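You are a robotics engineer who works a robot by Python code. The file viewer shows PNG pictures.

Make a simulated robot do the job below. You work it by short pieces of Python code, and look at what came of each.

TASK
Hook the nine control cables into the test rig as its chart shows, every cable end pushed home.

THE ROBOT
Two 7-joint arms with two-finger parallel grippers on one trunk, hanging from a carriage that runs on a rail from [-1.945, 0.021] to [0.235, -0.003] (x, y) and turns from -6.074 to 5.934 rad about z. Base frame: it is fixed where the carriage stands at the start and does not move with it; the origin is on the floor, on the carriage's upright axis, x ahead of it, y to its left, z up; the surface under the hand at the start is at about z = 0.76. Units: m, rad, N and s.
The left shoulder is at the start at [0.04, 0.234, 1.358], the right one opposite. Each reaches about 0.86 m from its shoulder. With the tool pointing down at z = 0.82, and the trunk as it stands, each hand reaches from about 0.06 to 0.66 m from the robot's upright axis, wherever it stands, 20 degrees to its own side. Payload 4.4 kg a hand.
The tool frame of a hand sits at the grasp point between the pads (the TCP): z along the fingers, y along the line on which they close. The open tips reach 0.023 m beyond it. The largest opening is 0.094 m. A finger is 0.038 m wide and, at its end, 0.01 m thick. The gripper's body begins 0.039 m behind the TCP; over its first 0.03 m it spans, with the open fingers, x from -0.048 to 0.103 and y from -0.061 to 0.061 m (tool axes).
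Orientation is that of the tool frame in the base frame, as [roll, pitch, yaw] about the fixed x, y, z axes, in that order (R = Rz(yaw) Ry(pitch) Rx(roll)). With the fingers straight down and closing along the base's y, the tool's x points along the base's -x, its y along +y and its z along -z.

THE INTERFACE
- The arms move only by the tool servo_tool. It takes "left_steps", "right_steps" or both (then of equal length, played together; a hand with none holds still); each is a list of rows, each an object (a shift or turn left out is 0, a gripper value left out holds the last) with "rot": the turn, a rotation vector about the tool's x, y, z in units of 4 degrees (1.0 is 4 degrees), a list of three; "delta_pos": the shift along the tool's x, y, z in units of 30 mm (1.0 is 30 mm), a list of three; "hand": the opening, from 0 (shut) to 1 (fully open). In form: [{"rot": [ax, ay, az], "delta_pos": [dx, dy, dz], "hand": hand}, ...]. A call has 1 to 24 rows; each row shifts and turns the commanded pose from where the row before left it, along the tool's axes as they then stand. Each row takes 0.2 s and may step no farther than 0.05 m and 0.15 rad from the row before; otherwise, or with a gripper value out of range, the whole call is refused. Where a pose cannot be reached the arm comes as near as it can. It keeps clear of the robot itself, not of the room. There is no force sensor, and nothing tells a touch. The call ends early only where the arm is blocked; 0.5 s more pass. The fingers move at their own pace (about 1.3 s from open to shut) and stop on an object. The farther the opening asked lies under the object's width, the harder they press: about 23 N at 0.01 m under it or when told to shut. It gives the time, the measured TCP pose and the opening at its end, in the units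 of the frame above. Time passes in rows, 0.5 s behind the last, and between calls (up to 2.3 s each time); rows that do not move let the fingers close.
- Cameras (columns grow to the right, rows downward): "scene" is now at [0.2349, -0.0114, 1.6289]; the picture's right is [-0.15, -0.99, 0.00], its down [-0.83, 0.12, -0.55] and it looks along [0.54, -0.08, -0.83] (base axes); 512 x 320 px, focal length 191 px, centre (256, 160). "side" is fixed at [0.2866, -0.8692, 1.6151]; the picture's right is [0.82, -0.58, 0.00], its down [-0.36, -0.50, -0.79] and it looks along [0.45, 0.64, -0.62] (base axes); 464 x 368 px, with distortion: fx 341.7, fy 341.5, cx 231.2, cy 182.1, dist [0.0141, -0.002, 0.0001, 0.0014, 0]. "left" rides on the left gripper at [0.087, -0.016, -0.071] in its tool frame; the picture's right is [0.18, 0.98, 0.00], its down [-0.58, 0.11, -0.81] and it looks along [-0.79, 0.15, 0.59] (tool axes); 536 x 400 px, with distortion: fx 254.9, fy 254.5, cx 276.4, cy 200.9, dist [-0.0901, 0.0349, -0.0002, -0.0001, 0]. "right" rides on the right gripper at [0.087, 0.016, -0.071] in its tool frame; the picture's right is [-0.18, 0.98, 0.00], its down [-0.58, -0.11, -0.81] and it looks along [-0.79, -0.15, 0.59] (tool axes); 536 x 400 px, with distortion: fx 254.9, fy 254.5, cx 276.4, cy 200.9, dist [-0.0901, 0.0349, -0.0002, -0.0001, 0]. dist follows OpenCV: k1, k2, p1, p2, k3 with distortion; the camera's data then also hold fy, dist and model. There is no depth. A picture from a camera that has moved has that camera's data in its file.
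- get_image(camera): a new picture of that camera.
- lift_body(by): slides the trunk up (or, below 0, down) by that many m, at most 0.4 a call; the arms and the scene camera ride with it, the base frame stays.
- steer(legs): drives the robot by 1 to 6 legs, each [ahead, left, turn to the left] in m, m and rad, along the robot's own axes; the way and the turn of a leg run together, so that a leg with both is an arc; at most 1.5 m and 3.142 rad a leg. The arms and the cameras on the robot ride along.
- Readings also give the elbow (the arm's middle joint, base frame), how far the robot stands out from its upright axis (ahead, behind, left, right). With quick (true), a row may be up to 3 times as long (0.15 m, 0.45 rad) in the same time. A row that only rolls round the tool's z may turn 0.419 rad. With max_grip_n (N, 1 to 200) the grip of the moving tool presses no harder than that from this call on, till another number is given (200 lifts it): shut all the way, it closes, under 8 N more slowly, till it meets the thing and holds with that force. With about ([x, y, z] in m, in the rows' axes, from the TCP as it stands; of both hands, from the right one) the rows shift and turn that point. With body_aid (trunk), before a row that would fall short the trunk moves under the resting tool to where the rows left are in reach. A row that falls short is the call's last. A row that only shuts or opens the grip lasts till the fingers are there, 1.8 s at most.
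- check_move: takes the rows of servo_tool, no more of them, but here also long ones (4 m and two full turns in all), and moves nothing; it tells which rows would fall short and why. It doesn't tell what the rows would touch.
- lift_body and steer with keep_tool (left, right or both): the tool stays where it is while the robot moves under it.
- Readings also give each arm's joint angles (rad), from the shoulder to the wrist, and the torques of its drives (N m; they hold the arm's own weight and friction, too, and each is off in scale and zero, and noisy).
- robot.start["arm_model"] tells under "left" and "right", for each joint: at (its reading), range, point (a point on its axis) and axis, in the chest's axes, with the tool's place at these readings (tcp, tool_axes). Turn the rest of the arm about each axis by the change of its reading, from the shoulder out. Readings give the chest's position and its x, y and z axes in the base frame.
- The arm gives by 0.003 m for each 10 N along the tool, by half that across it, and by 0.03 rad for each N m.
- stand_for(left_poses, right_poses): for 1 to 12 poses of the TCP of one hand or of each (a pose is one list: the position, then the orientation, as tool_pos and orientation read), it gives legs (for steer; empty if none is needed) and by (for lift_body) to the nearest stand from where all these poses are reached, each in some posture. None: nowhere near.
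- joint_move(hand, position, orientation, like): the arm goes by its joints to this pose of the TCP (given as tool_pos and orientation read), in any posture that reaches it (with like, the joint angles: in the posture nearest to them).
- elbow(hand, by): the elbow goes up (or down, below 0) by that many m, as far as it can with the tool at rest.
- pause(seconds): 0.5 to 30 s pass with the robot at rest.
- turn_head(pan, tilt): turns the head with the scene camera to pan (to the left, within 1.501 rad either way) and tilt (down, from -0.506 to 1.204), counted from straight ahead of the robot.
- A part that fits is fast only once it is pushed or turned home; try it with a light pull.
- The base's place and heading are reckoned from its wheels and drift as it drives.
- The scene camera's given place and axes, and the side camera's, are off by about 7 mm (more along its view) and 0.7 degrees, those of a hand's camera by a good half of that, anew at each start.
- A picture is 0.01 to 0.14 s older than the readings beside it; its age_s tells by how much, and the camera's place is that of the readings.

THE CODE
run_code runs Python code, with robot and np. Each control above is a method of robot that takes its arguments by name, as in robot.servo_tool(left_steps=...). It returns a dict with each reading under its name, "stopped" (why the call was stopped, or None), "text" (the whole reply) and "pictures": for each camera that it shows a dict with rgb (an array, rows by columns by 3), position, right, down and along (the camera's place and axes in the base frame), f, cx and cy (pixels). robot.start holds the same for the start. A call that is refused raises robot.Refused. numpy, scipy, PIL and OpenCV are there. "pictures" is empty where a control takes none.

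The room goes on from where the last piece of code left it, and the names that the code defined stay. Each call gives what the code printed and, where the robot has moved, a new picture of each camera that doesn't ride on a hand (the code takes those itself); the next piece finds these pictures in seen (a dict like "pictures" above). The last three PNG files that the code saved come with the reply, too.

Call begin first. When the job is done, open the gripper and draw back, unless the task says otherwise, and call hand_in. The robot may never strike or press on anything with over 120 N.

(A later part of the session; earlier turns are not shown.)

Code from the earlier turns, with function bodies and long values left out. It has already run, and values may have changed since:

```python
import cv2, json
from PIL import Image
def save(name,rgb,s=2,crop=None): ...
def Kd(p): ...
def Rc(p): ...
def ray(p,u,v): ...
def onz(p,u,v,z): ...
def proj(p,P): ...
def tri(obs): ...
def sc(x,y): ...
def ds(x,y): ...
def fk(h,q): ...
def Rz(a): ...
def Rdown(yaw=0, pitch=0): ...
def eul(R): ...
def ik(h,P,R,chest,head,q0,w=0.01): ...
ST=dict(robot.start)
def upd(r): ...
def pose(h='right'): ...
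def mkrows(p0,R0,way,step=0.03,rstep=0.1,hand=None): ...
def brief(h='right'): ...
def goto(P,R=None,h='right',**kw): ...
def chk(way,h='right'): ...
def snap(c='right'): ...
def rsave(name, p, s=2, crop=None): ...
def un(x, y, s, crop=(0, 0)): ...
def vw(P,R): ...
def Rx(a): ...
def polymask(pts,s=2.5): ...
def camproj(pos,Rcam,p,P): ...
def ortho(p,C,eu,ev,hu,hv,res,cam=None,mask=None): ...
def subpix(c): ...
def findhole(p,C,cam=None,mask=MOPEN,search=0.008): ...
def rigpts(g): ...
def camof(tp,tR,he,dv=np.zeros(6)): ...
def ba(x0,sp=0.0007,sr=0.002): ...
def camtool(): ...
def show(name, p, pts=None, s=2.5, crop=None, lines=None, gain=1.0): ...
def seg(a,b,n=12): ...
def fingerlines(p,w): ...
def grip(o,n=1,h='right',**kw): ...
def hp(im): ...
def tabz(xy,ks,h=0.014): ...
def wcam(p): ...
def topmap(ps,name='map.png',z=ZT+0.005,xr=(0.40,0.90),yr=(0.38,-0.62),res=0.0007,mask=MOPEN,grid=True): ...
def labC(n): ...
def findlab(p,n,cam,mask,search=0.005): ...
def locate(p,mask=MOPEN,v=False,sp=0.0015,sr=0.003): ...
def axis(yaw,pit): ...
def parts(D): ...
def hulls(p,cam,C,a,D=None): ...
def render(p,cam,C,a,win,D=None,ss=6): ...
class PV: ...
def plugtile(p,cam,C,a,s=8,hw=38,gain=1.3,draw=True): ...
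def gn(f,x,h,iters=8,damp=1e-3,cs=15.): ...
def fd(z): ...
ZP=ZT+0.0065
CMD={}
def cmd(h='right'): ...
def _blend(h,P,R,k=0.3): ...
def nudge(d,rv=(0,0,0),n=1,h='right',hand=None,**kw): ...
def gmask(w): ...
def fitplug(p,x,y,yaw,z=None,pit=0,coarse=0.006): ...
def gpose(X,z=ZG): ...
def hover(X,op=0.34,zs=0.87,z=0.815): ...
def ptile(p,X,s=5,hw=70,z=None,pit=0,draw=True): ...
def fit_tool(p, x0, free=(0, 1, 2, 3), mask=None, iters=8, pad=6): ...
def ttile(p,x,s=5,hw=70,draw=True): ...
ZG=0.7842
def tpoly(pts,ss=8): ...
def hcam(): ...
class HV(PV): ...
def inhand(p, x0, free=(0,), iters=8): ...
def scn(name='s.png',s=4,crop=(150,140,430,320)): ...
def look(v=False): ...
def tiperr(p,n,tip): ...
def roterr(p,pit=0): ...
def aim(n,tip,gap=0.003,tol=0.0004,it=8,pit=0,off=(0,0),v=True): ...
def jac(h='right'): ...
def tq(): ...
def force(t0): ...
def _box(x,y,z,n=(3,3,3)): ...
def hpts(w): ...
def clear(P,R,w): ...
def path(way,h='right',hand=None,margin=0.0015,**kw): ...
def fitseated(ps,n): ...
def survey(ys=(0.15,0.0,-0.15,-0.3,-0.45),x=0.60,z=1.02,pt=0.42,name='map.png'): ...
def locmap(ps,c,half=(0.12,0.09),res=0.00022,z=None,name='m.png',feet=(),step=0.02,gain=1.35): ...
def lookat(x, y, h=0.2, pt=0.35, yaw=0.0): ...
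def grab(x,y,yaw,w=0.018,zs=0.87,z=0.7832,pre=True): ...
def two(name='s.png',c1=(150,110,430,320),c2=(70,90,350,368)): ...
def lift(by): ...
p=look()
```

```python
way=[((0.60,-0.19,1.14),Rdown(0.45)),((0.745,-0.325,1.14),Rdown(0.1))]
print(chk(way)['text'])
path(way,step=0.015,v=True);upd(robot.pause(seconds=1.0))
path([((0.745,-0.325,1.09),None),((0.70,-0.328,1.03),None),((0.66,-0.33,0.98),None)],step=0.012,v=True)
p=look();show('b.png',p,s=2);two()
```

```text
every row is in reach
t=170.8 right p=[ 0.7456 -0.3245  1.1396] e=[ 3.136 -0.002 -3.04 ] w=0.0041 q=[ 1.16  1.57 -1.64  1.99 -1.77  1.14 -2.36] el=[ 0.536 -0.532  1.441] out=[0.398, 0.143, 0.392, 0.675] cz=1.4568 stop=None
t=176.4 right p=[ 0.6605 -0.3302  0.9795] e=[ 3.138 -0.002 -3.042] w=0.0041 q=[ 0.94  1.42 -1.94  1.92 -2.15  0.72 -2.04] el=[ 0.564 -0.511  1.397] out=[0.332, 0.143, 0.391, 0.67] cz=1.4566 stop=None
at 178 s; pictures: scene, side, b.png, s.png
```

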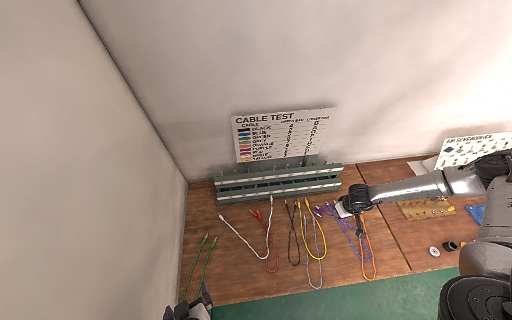

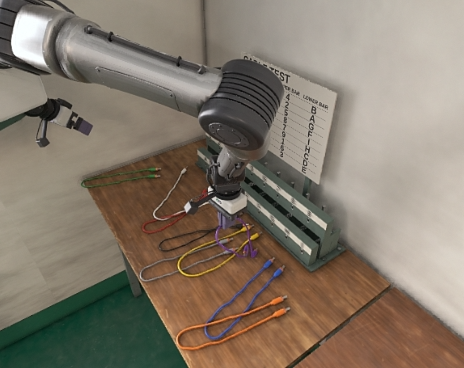

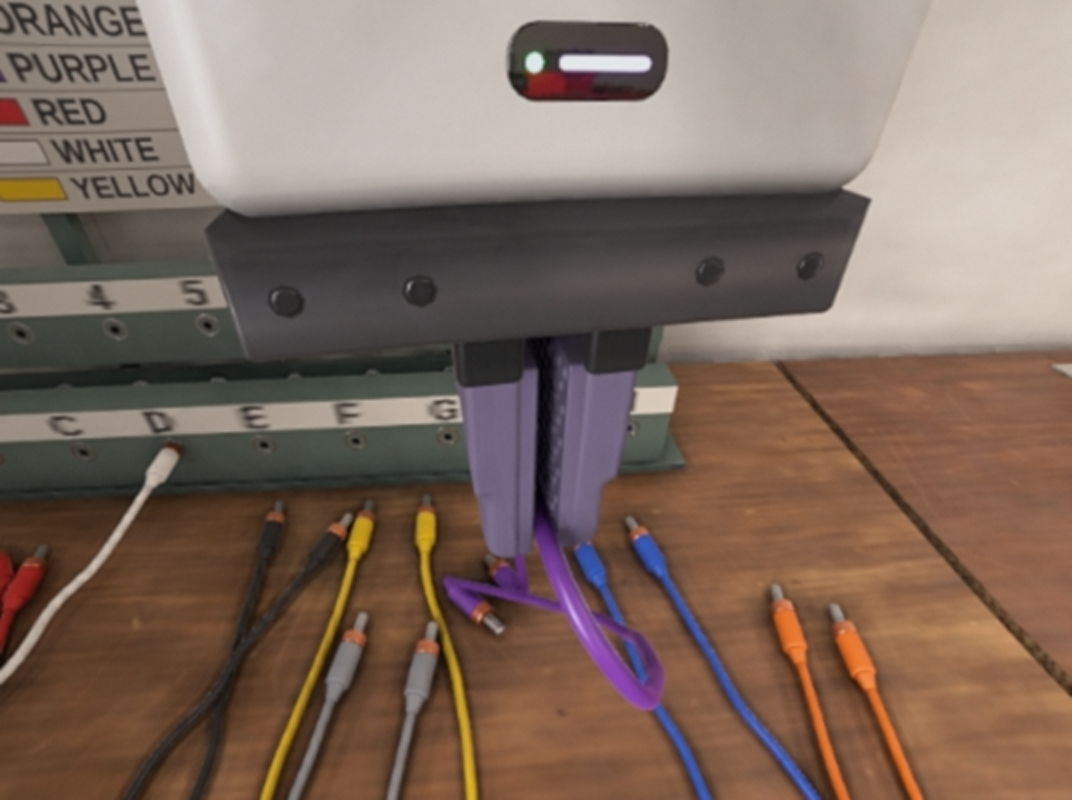

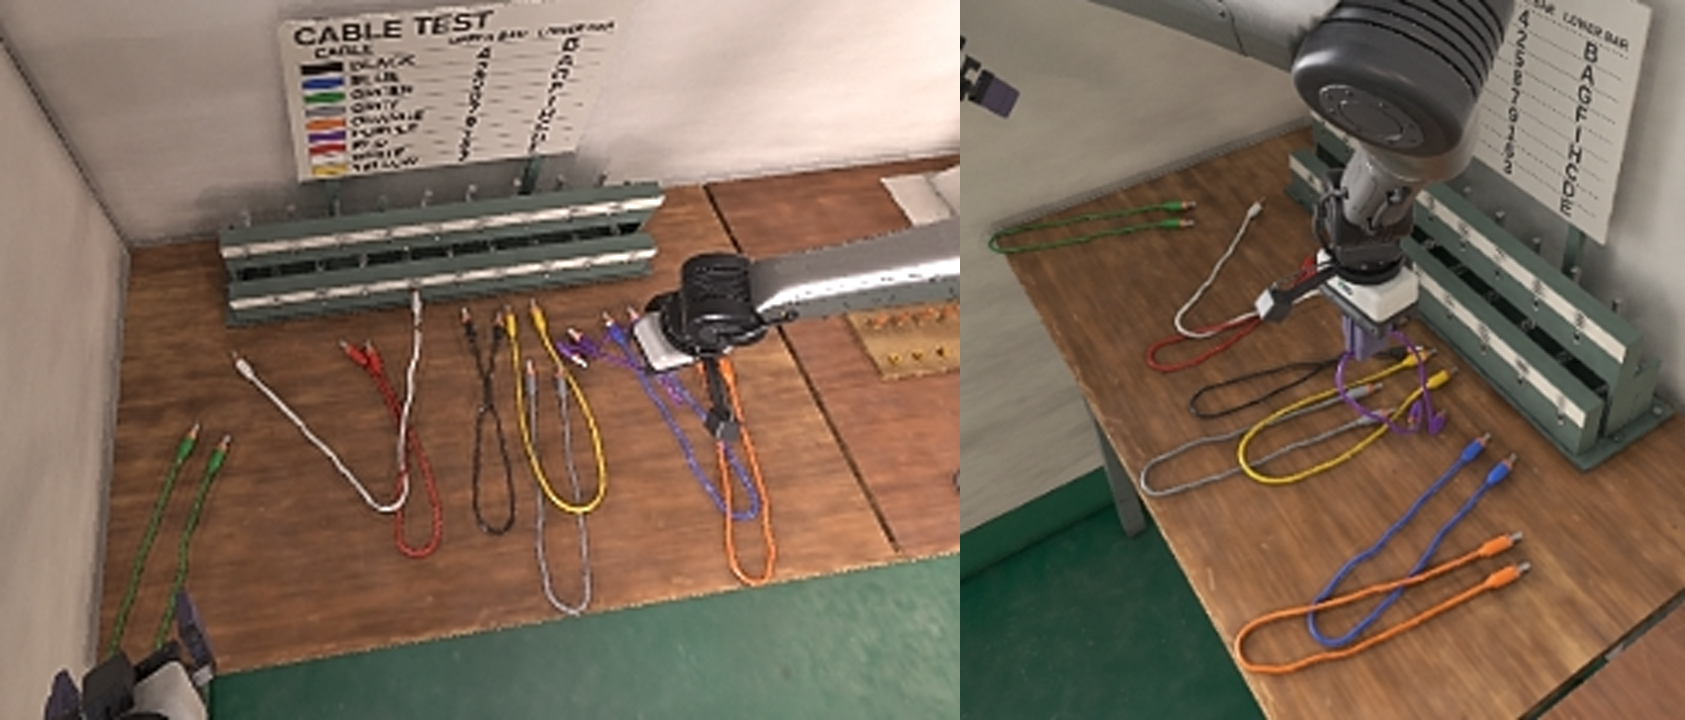

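```python
path([((0.57,-0.335,0.95),None),((0.535,-0.34,0.88),None),((0.52,-0.34,0.82),None)],step=0.012,v=True)
p=look();show('b.png',p,s=2);two()
```

```text
t=184.4 right p=[ 0.5205 -0.3377  0.8186] e=[ 3.138  0.    -3.04 ] w=0.0041 q=[ 0.42  1.12 -1.89  1.65 -2.87  0.51 -1.36] el=[ 0.552 -0.472  1.276] out=[0.332, 0.143, 0.391, 0.632] cz=1.4581 stop=None
at 184 s; pictures: scene, side, b.png, s.png
```

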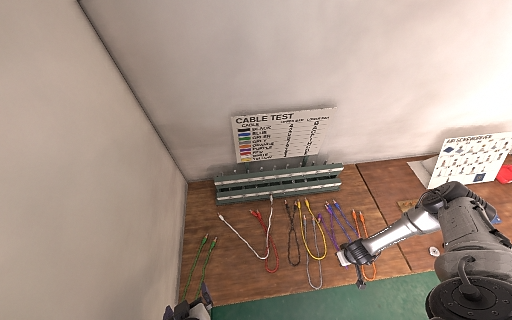

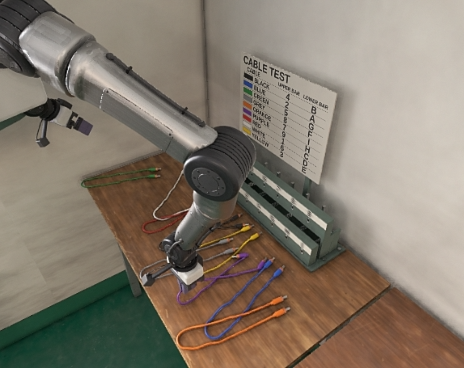

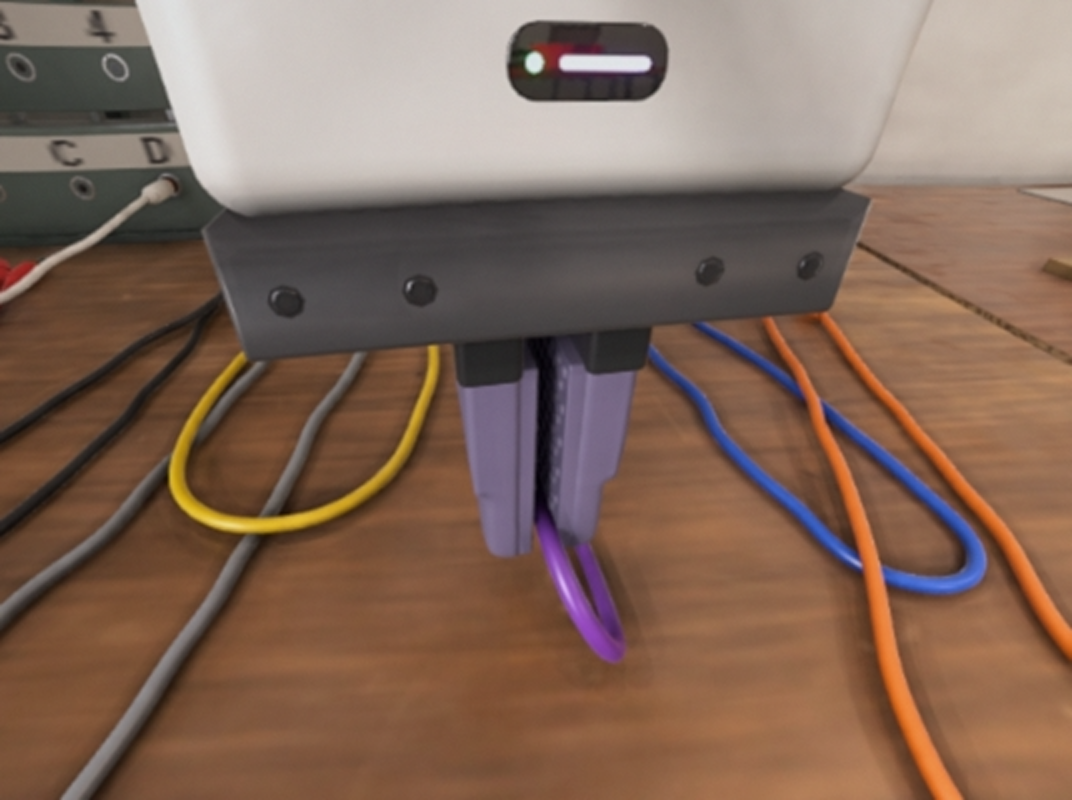

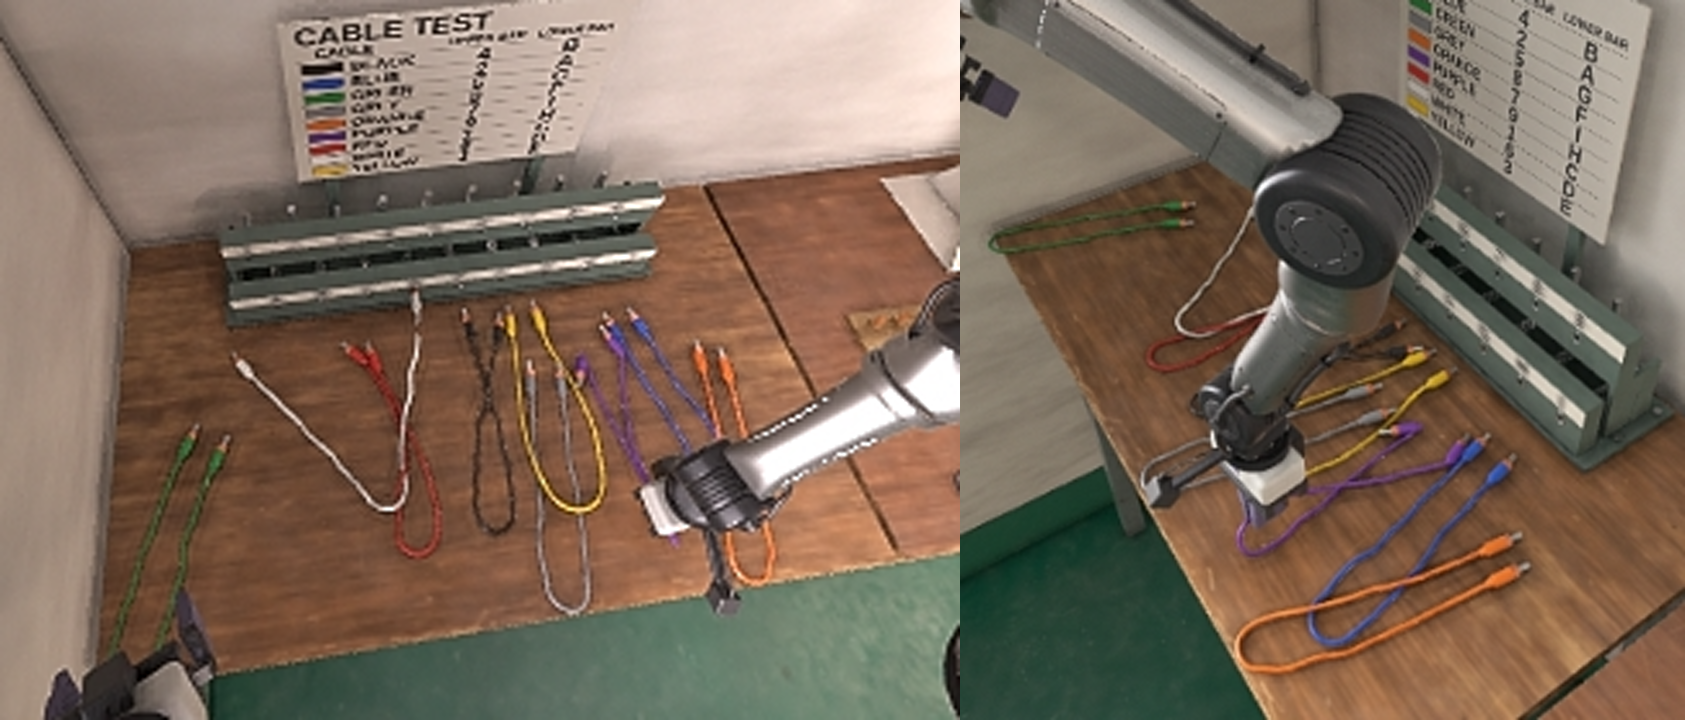

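```python
path([((0.52,-0.36,0.812),None),((0.52,-0.385,0.787),None)],step=0.008,v=True)
grip(0.2,2)
goto((0.54,-0.385,0.88),None,step=0.02)
goto((0.66,-0.33,1.12),Rdown(0,0.2),hand=1.0)
lift(1.258-ST['chest position'][2])
m1=lookat(0.72,-0.31,0.24);print(brief())
show('b.png',m1,s=2.5);
```

```text
t=186.4 right p=[ 0.5215 -0.3853  0.7864] e=[ 3.138  0.    -3.04 ] w=0.0041 q=[ 0.23  1.09 -1.7   1.45 -2.8   0.36 -1.52] el=[ 0.524 -0.474  1.264] out=[0.332, 0.143, 0.392, 0.62] cz=1.4586 stop=None
t=194.2 right p=[ 0.6609 -0.3305  0.9202] e=[ 3.138 -0.199  3.138] w=0.0934 q=[ 0.77  1.63 -1.4   2.11 -1.7   1.13 -2.24] el=[ 0.52  -0.541  1.258] out=[0.352, 0.143, 0.391, 0.678] cz=1.2598 stop=None
t=195.1 right p=[ 0.7277 -0.3326  0.8931] e=[-3.14  -0.357  3.138] w=0.0934 q=[ 0.81  1.43 -1.35  1.76 -1.53  1.34 -2.44] el=[ 0.569 -0.511  1.206] out=[0.435, 0.143, 0.391, 0.666] cz=1.2598 stop=None
at 195 s; pictures: scene, side, b.png
```

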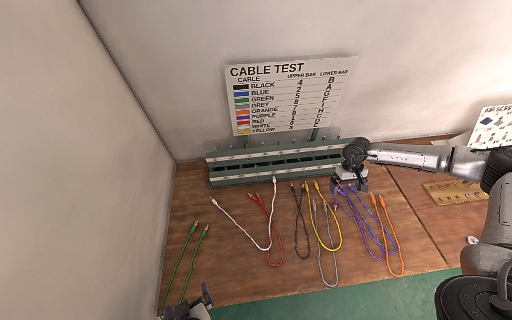

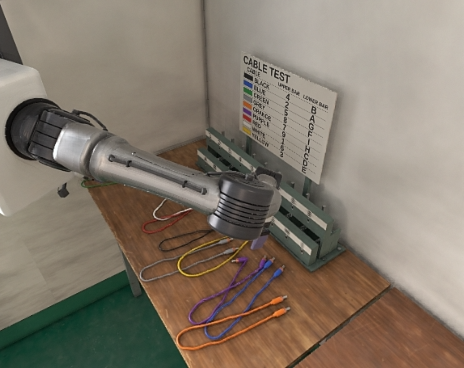

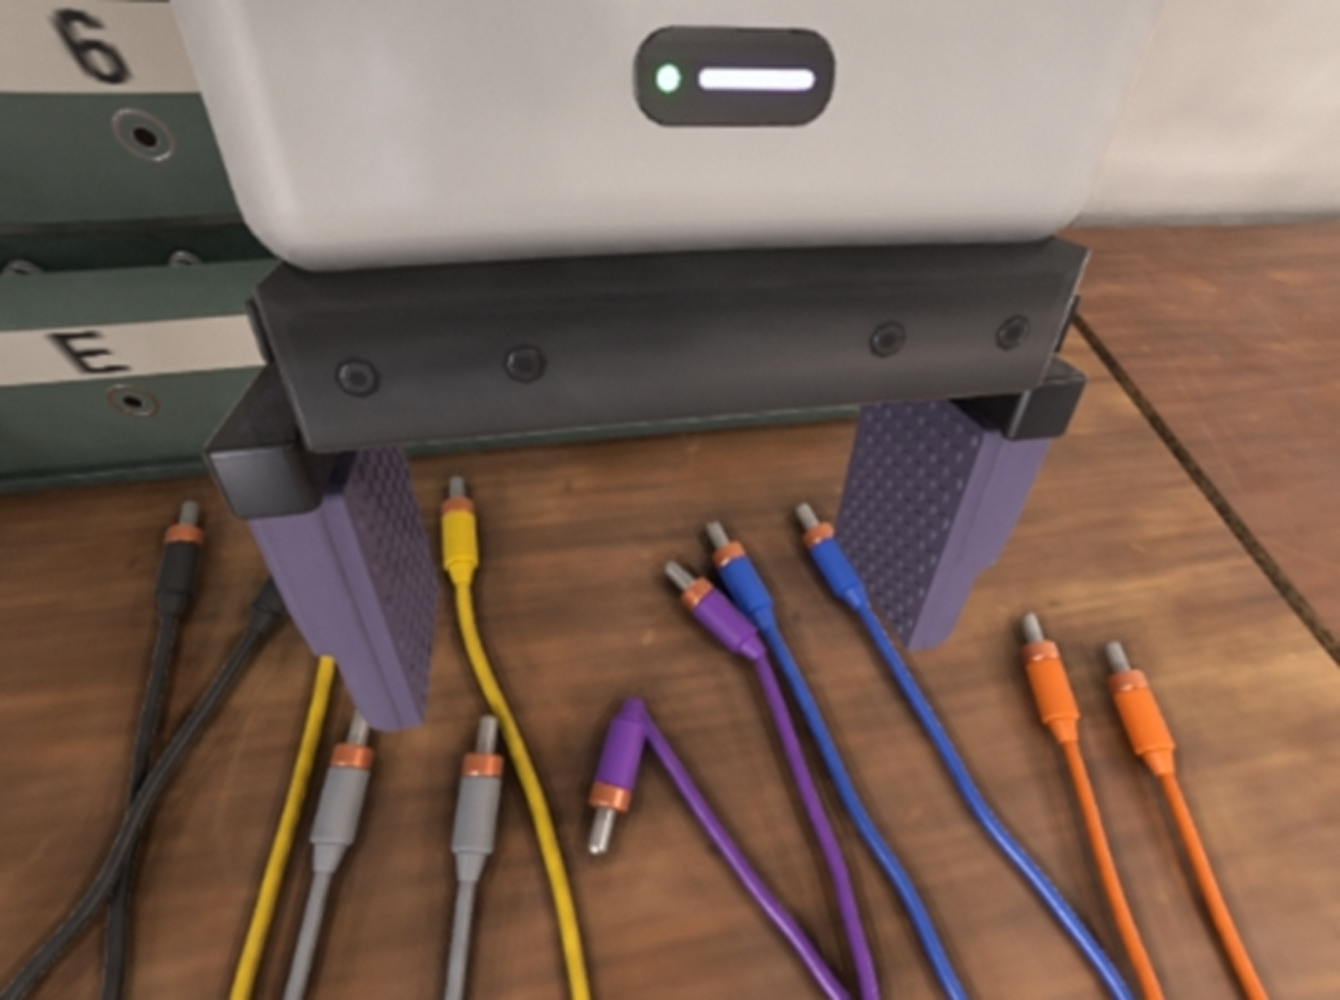

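```python
CMD.pop('left',None)
way=[((0.39,0.245,0.82),Rdown(0.41,-0.6)),((0.34,0.245,0.76),Rdown(0.41,-0.5)),((0.31,0.245,0.68),Rdown(0.41,-0.35)),((0.28,0.245,0.60),Rdown(0.41,-0.25)),((0.26,0.245,0.52),Rdown(0.41,-0.2))]
print(chk(way,'left')['text'])
for w in way:
    path([w],'left',v=True,step=0.02)
    if ST['left_elbow'][1]>0.31: break
```

```text
every row is in reach
t=196.4 left p=[0.3901 0.2464 0.8191] e=[ 3.135  0.601 -2.733] w=0.094 q=[-0.52  0.34 -0.5   2.34 -0.33 -1.23  0.62] el=[-0.015  0.265  0.936] out=[0.435, 0.195, 0.419, 0.666] cz=1.2597 stop=None
t=197.5 left p=[0.3388 0.245  0.7611] e=[ 3.135  0.503 -2.734] w=0.094 q=[-0.62  0.39 -0.48  2.23 -0.31 -1.1   0.69] el=[-0.049  0.276  0.957] out=[0.435, 0.223, 0.441, 0.666] cz=1.2568 stop=None
t=199.1 left p=[0.3106 0.2462 0.6789] e=[-3.136  0.356 -2.729] w=0.094 q=[-0.6   0.4  -0.47  1.99 -0.2  -1.    0.69] el=[-0.04   0.28   0.952] out=[0.435, 0.214, 0.442, 0.666] cz=1.2568 stop=None
t=200.7 left p=[0.28   0.248  0.5995] e=[-3.139  0.249 -2.734] w=0.094 q=[-0.54  0.38 -0.5   1.72 -0.14 -0.87  0.7 ] el=[-0.02   0.282  0.94 ] out=[0.435, 0.199, 0.439, 0.666] cz=1.257 stop=None
t=202.0 left p=[0.2582 0.2441 0.5189] e=[-3.141  0.2   -2.734] w=0.094 q=[-0.44  0.31 -0.52  1.37 -0.14 -0.67  0.7 ] el=[0.013 0.266 0.922] out=[0.435, 0.176, 0.413, 0.666] cz=1.257 stop=None
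at 202 s; pictures: scene, side
```

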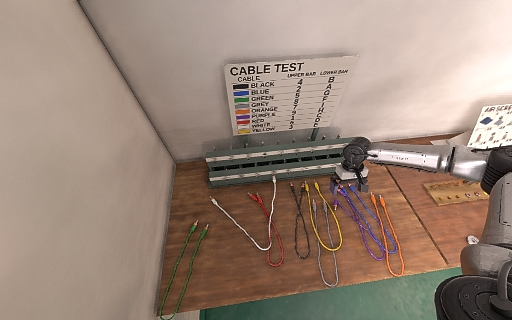

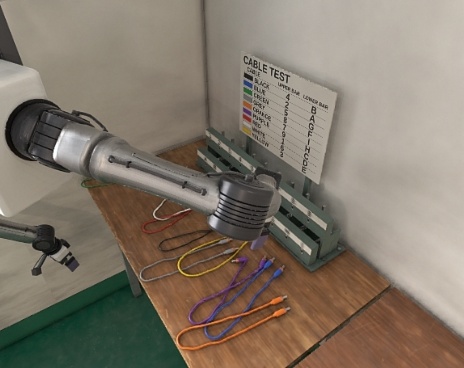

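```python
Y0=0.001
def pick(X0,op=0.32,zs=0.87,xc=0.0245,name='a.png',zh=0.815):
    global G
    X,p=hover(np.array(X0,float),op,zs,zh)
    def gp(X,z,p):
        a=axis(X[2],0);n=np.array([-a[1],a[0],0])
        return np.array([X[0],X[1],z])-a*xc-n*Y0-np.r_[p['dv'][:2],0],Rdown(X[2])
    if np.hypot(*(X[:2]-X0[:2]))>0.012 or abs(X[2]-X0[2])>0.4:
        Image.fromarray(ptile(p,X)).save(name);raise Exception('plug not where expected')
    P,R=gp(X,zh-0.012,p);path([(P,R)],step=0.01)
    p1=look();X,s=fitplug(p1,*X,coarse=0)
    P,R=gp(X,ZG,p1);path([(P,R)],step=0.007,margin=-0.001)
    p2=look();x,s=fit_tool(p2,[xc,Y0,-0.0158,0,0])
    zr=ZP-p2['vp'][2]+0.0005
    w=grip(0,2);p3=look()
    z=0.65*(x[2]-0.0002)+0.35*zr if abs(x[2]-zr)<0.0025 else zr
    xi,si,ca=inhand(p3,[x[0],Y0,z,0,0])
    G=dict(open=x,z=z,x=xi[0],p=p3,w=w)
    print('pick',X,'open fit',(x*1e3).round(2),round(s,1),'zr',round(zr*1e3,2),'n',p2['n'],'w',w,'held x',round(xi[0]*1e3,2),round(si,1))
    Image.fromarray(np.hstack([ptile(p,X,4,60),ttile(p2,x,4,60),ttile(p3,xi,4,60)])).save(name)
    if not 0.0105<w<0.013: raise Exception('bad grip width')
    return G
def place(x,y,yaw,via=(),zs=0.86,op=0.27,step=0.02):
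    a=axis(yaw,0);P=np.array([x,y,ZG+0.0005])-a*G['x'];p0,_=cmd()
    path([((p0[0],p0[1],zs),None)]+list(via)+[((P[0],P[1],zs),Rdown(yaw)),(P+[0,0,0.015],None)],step=step)
    path([(P,None)],step=0.006,margin=-0.001);grip(op,2)
    path([((P[0],P[1],zs),None)],step=0.02)
goto((0.72,-0.05,0.95),Rdown(0))
G=pick([0.816,0.198,0.55])
```

```text
hover [0.8137 0.2006 0.5863] 6.6 2 [ 0.5  0.1 -0.4]
pick [0.8124 0.2006 0.5919] open fit [ 24.35   0.31 -16.45  -1.07   0.  ] 7.9 zr -17.8 n 0 w 0.0121 held x 24.37 6.5
at 212 s; pictures: scene, side, a.png
```

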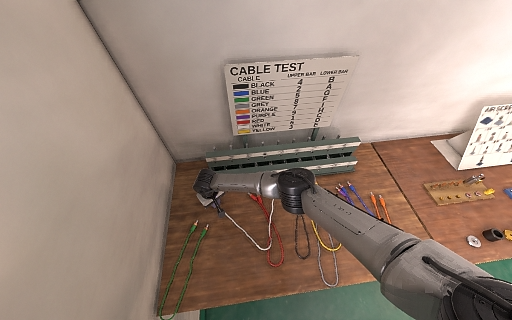

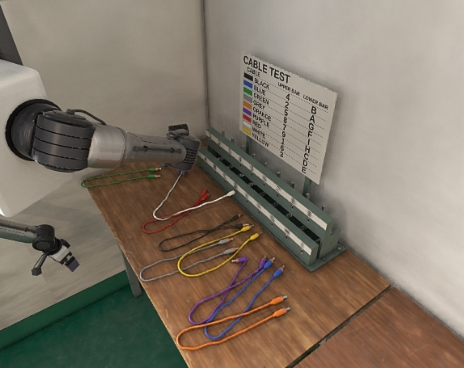

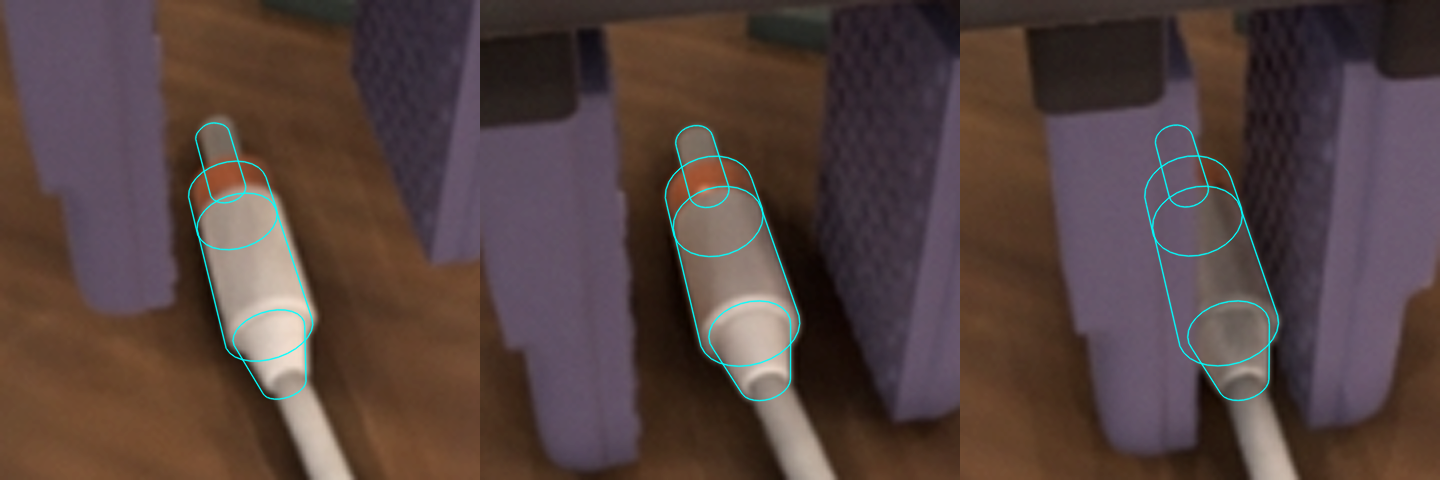

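```python
place(0.82,-0.118,-0.1,via=[((0.81,0.09,0.875),Rdown(0.3)),((0.815,-0.02,0.875),Rdown(0.0))],zs=0.875)
def survey(ys=(0.15,0.0,-0.15,-0.3,-0.45),x=0.63,z=1.05,pt=0.32,name='map.png'):
    ps=[]
    if abs(cmd()[0][1]-ys[0])>abs(cmd()[0][1]-ys[-1]): ys=ys[::-1]
    p0,R0=cmd()
    if p0[2]<0.98: goto((min(p0[0],0.8),p0[1],0.99))
    for y in ys:
        goto((x,y,z),Rdown(0,pt),step=0.045,hand=1.0);ps.append(snap())
    topmap(ps,name,xr=(0.45,0.90));return ps
ps=survey()
```

```text
at 230 s; pictures: scene, side, map.png
```

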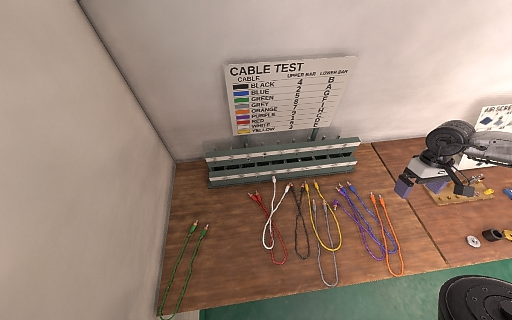

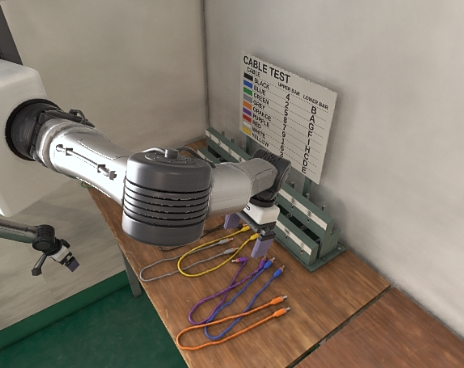

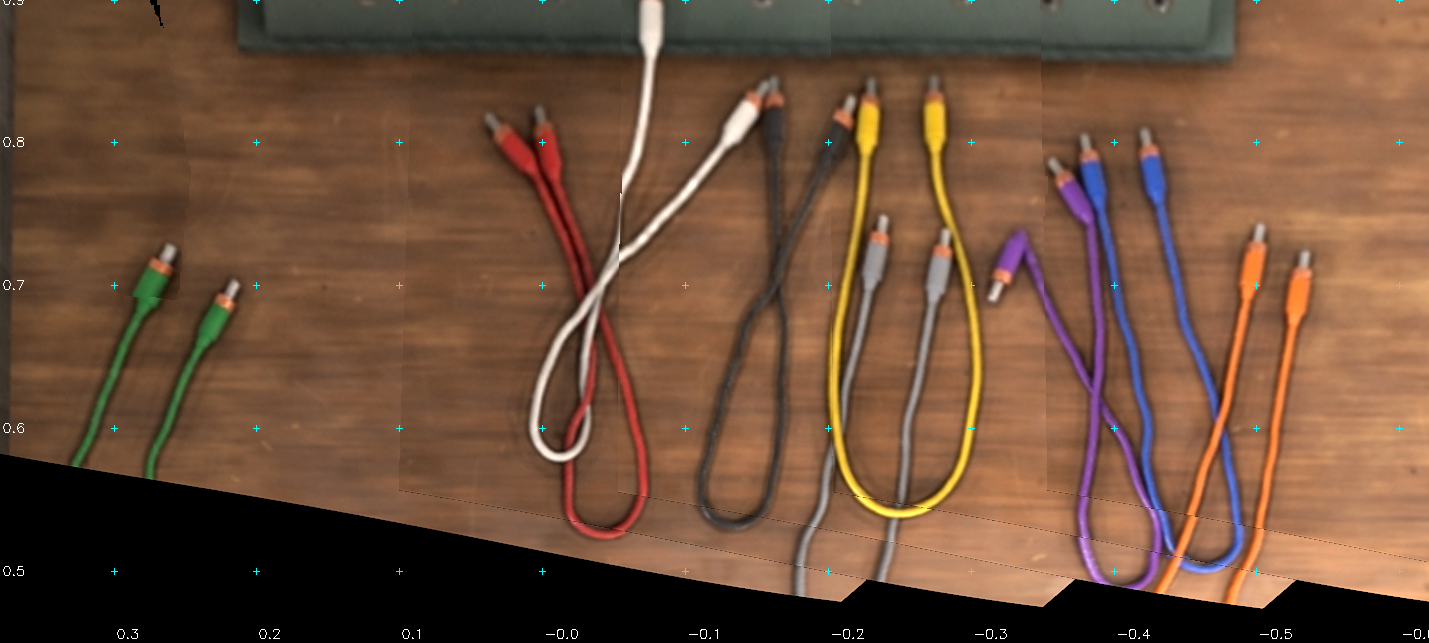

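```python
m1=lookat(0.57,-0.12,0.22)
locmap([m1],(0.58,-0.13),(0.08,0.06),res=0.0003,feet=[(0.565,-0.113,0.0,0.018)]);
```

```text
at 232 s; pictures: scene, side, m.png
```

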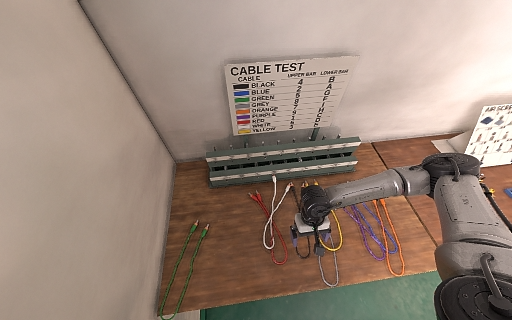

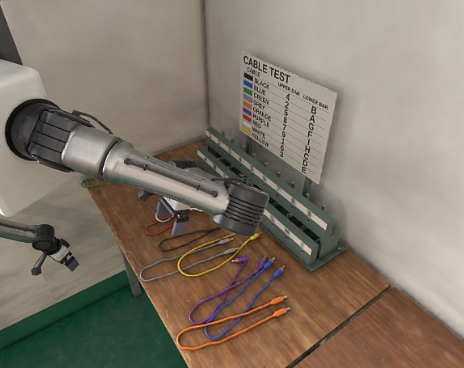

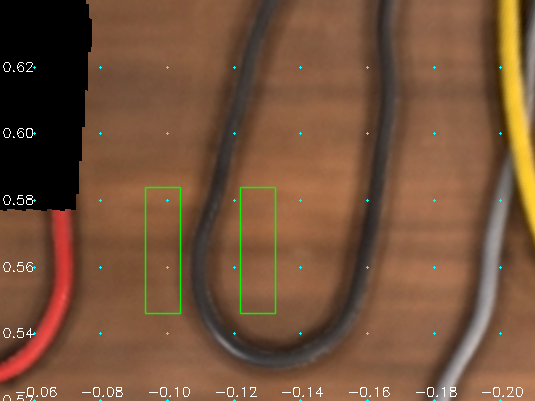

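```python
p=grab(0.566,-0.113,-0.1)
path([((0.575,-0.125,0.86),None),((0.61,-0.135,0.95),None)],step=0.015)
lift(0.2)
two('s1.png')
path([((0.66,0.0,1.15),Rdown(0)),((0.765,0.10,1.15),Rdown(0))],step=0.015,v=True);upd(robot.pause(seconds=1.0))
p=look();show('b.png',p,s=2);two()
```

```text
grip 0.0043 [ 0.5677 -0.1137  0.7846]
t=244.8 right p=[ 0.6116 -0.1345  1.148 ] e=[ 3.138 -0.001  3.041] w=0.0043 q=[ 0.92  1.2  -1.41  2.45 -2.07  1.46 -1.37] el=[ 0.616 -0.459  1.362] out=[0.347, 0.175, 0.415, 0.639] cz=1.4569 stop=None
t=251.0 right p=[0.764  0.1022 1.1498] e=[-3.141 -0.005  3.137] w=0.0043 q=[ 1.14  0.52 -1.37  1.63 -1.94  1.58 -1.65] el=[ 0.708 -0.22   1.322] out=[0.585, 0.175, 0.415, 0.466] cz=1.457 stop=None
at 254 s; pictures: scene, side, s1.png, b.png, s.png
```

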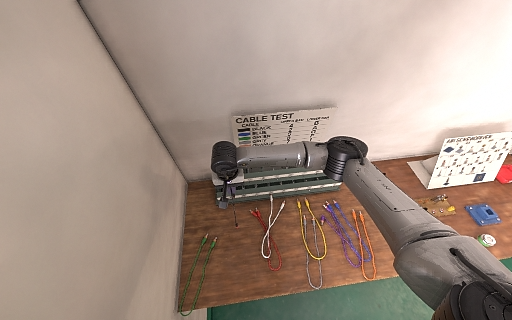

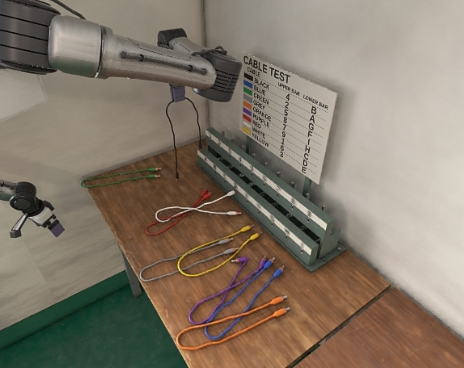

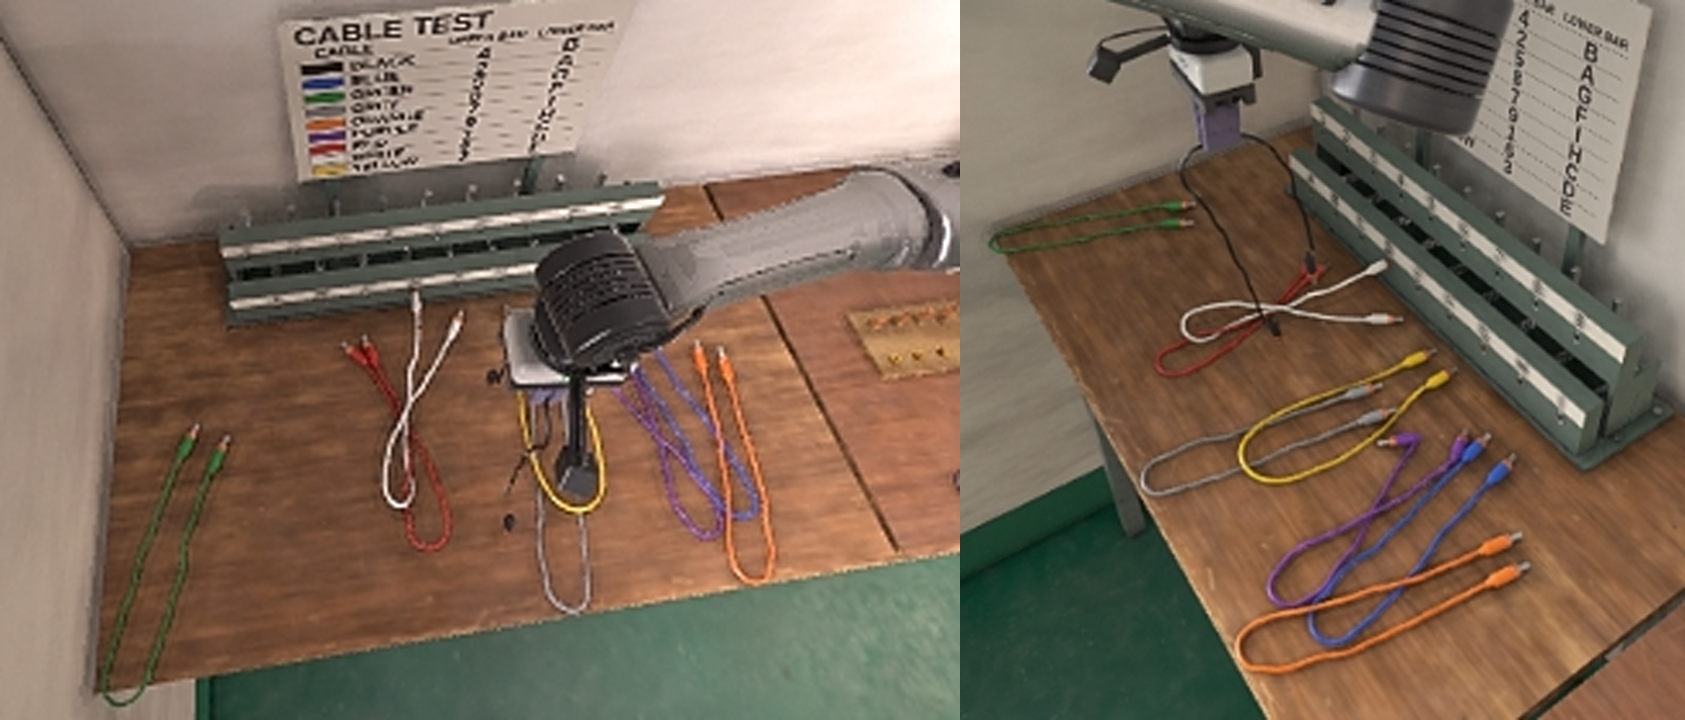

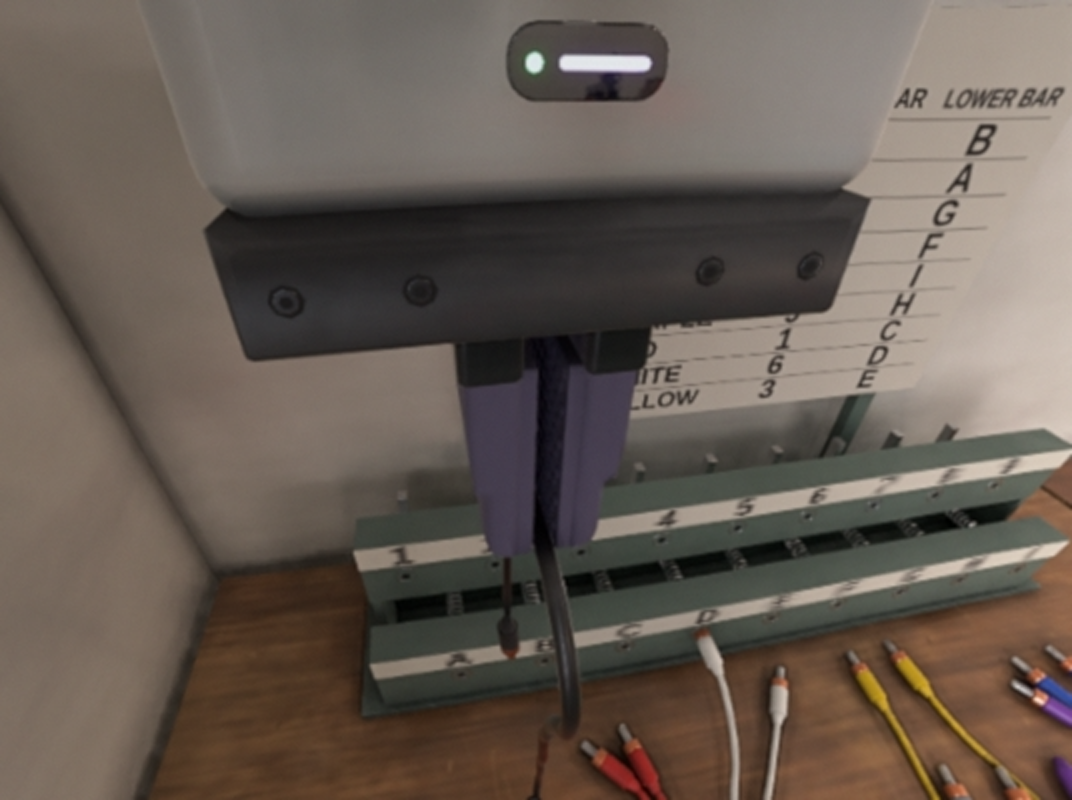

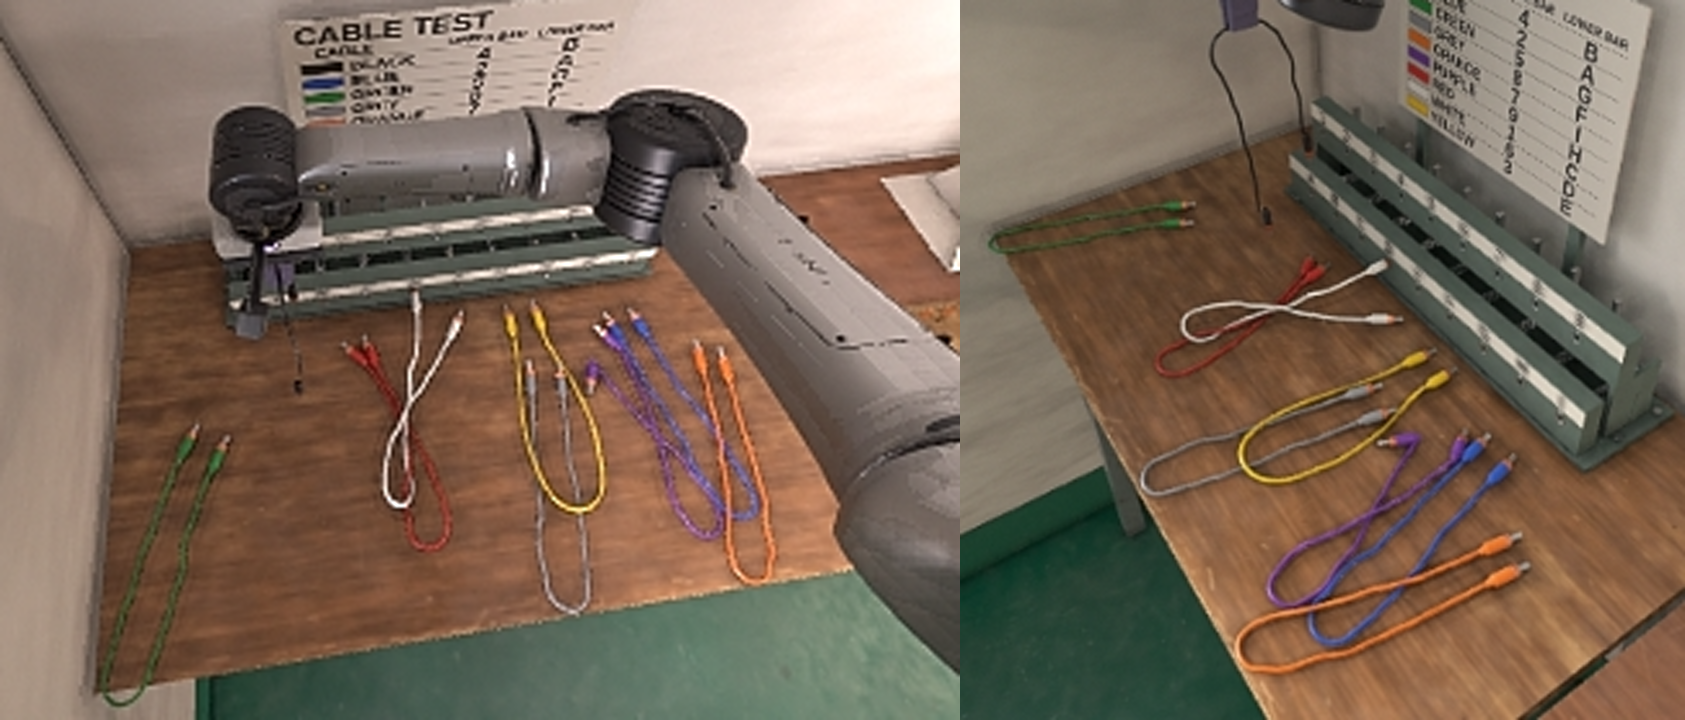

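```python
path([((0.79,0.14,1.12),Rdown(-0.8))],step=0.012,rstep=0.06);upd(robot.pause(seconds=1.0))
path([((0.785,0.14,1.10),None),((0.70,0.14,1.04),None),((0.62,0.135,0.97),None),((0.57,0.125,0.89),Rdown(-0.6)),((0.545,0.11,0.83),Rdown(-0.4))],step=0.012,v=True)
p=look();show('b.png',p,s=2);two()
```

```text
t=269.4 right p=[0.5448 0.1089 0.8315] e=[-3.137  0.001  2.743] w=0.0043 q=[ 0.64  0.25 -1.7   1.34 -2.45  1.12 -0.96] el=[ 0.586 -0.168  1.158] out=[0.387, 0.175, 0.415, 0.368] cz=1.4567 stop=None
at 271 s; pictures: scene, side, b.png, s.png
```

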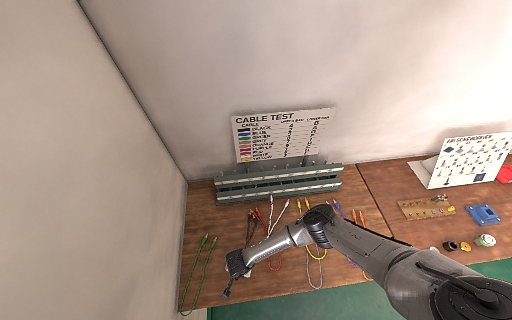

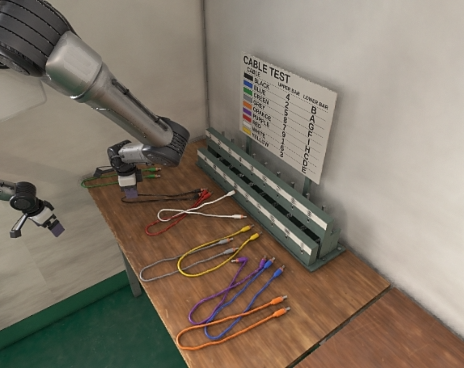

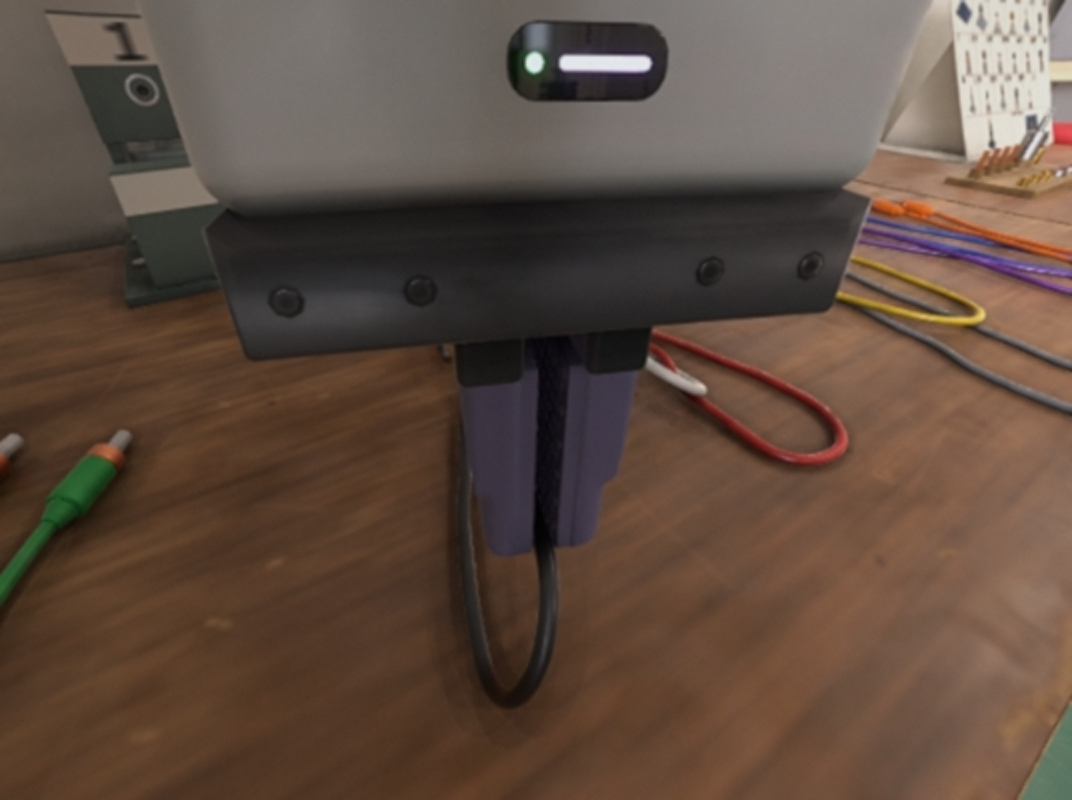

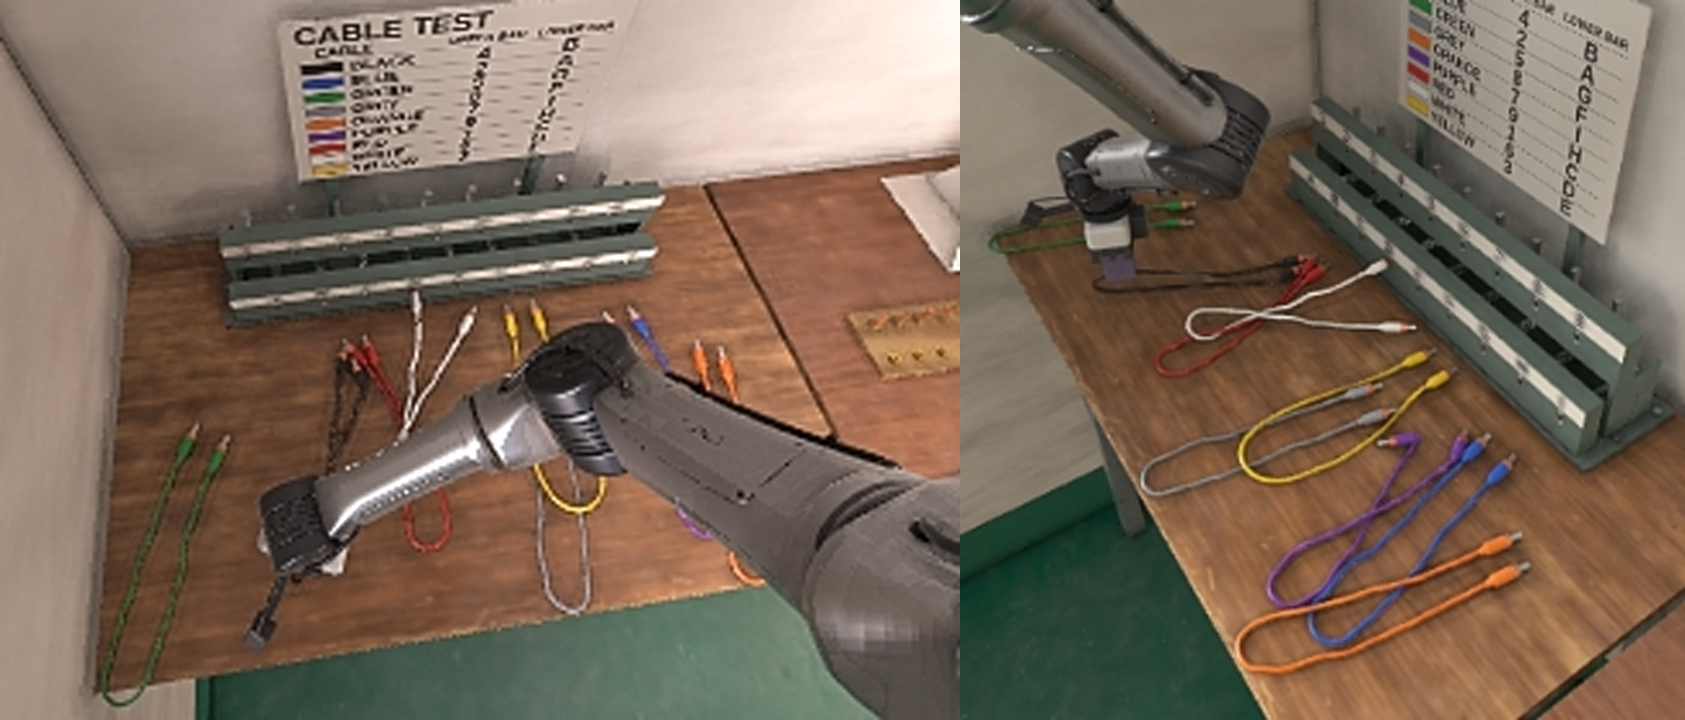

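```python
path([((0.53,0.11,0.825),Rdown(0.15))],step=0.01,rstep=0.05,v=True);upd(robot.pause(seconds=0.5))
two()
```

```text
t=274.6 right p=[0.5284 0.11   0.8247] e=[-3.141  0.    -2.988] w=0.0043 q=[ 0.71  0.22 -1.86  1.34 -2.41  1.05 -1.39] el=[ 0.596 -0.151  1.17 ] out=[0.372, 0.175, 0.415, 0.362] cz=1.4567 stop=None
at 276 s; pictures: scene, side, s.png
```

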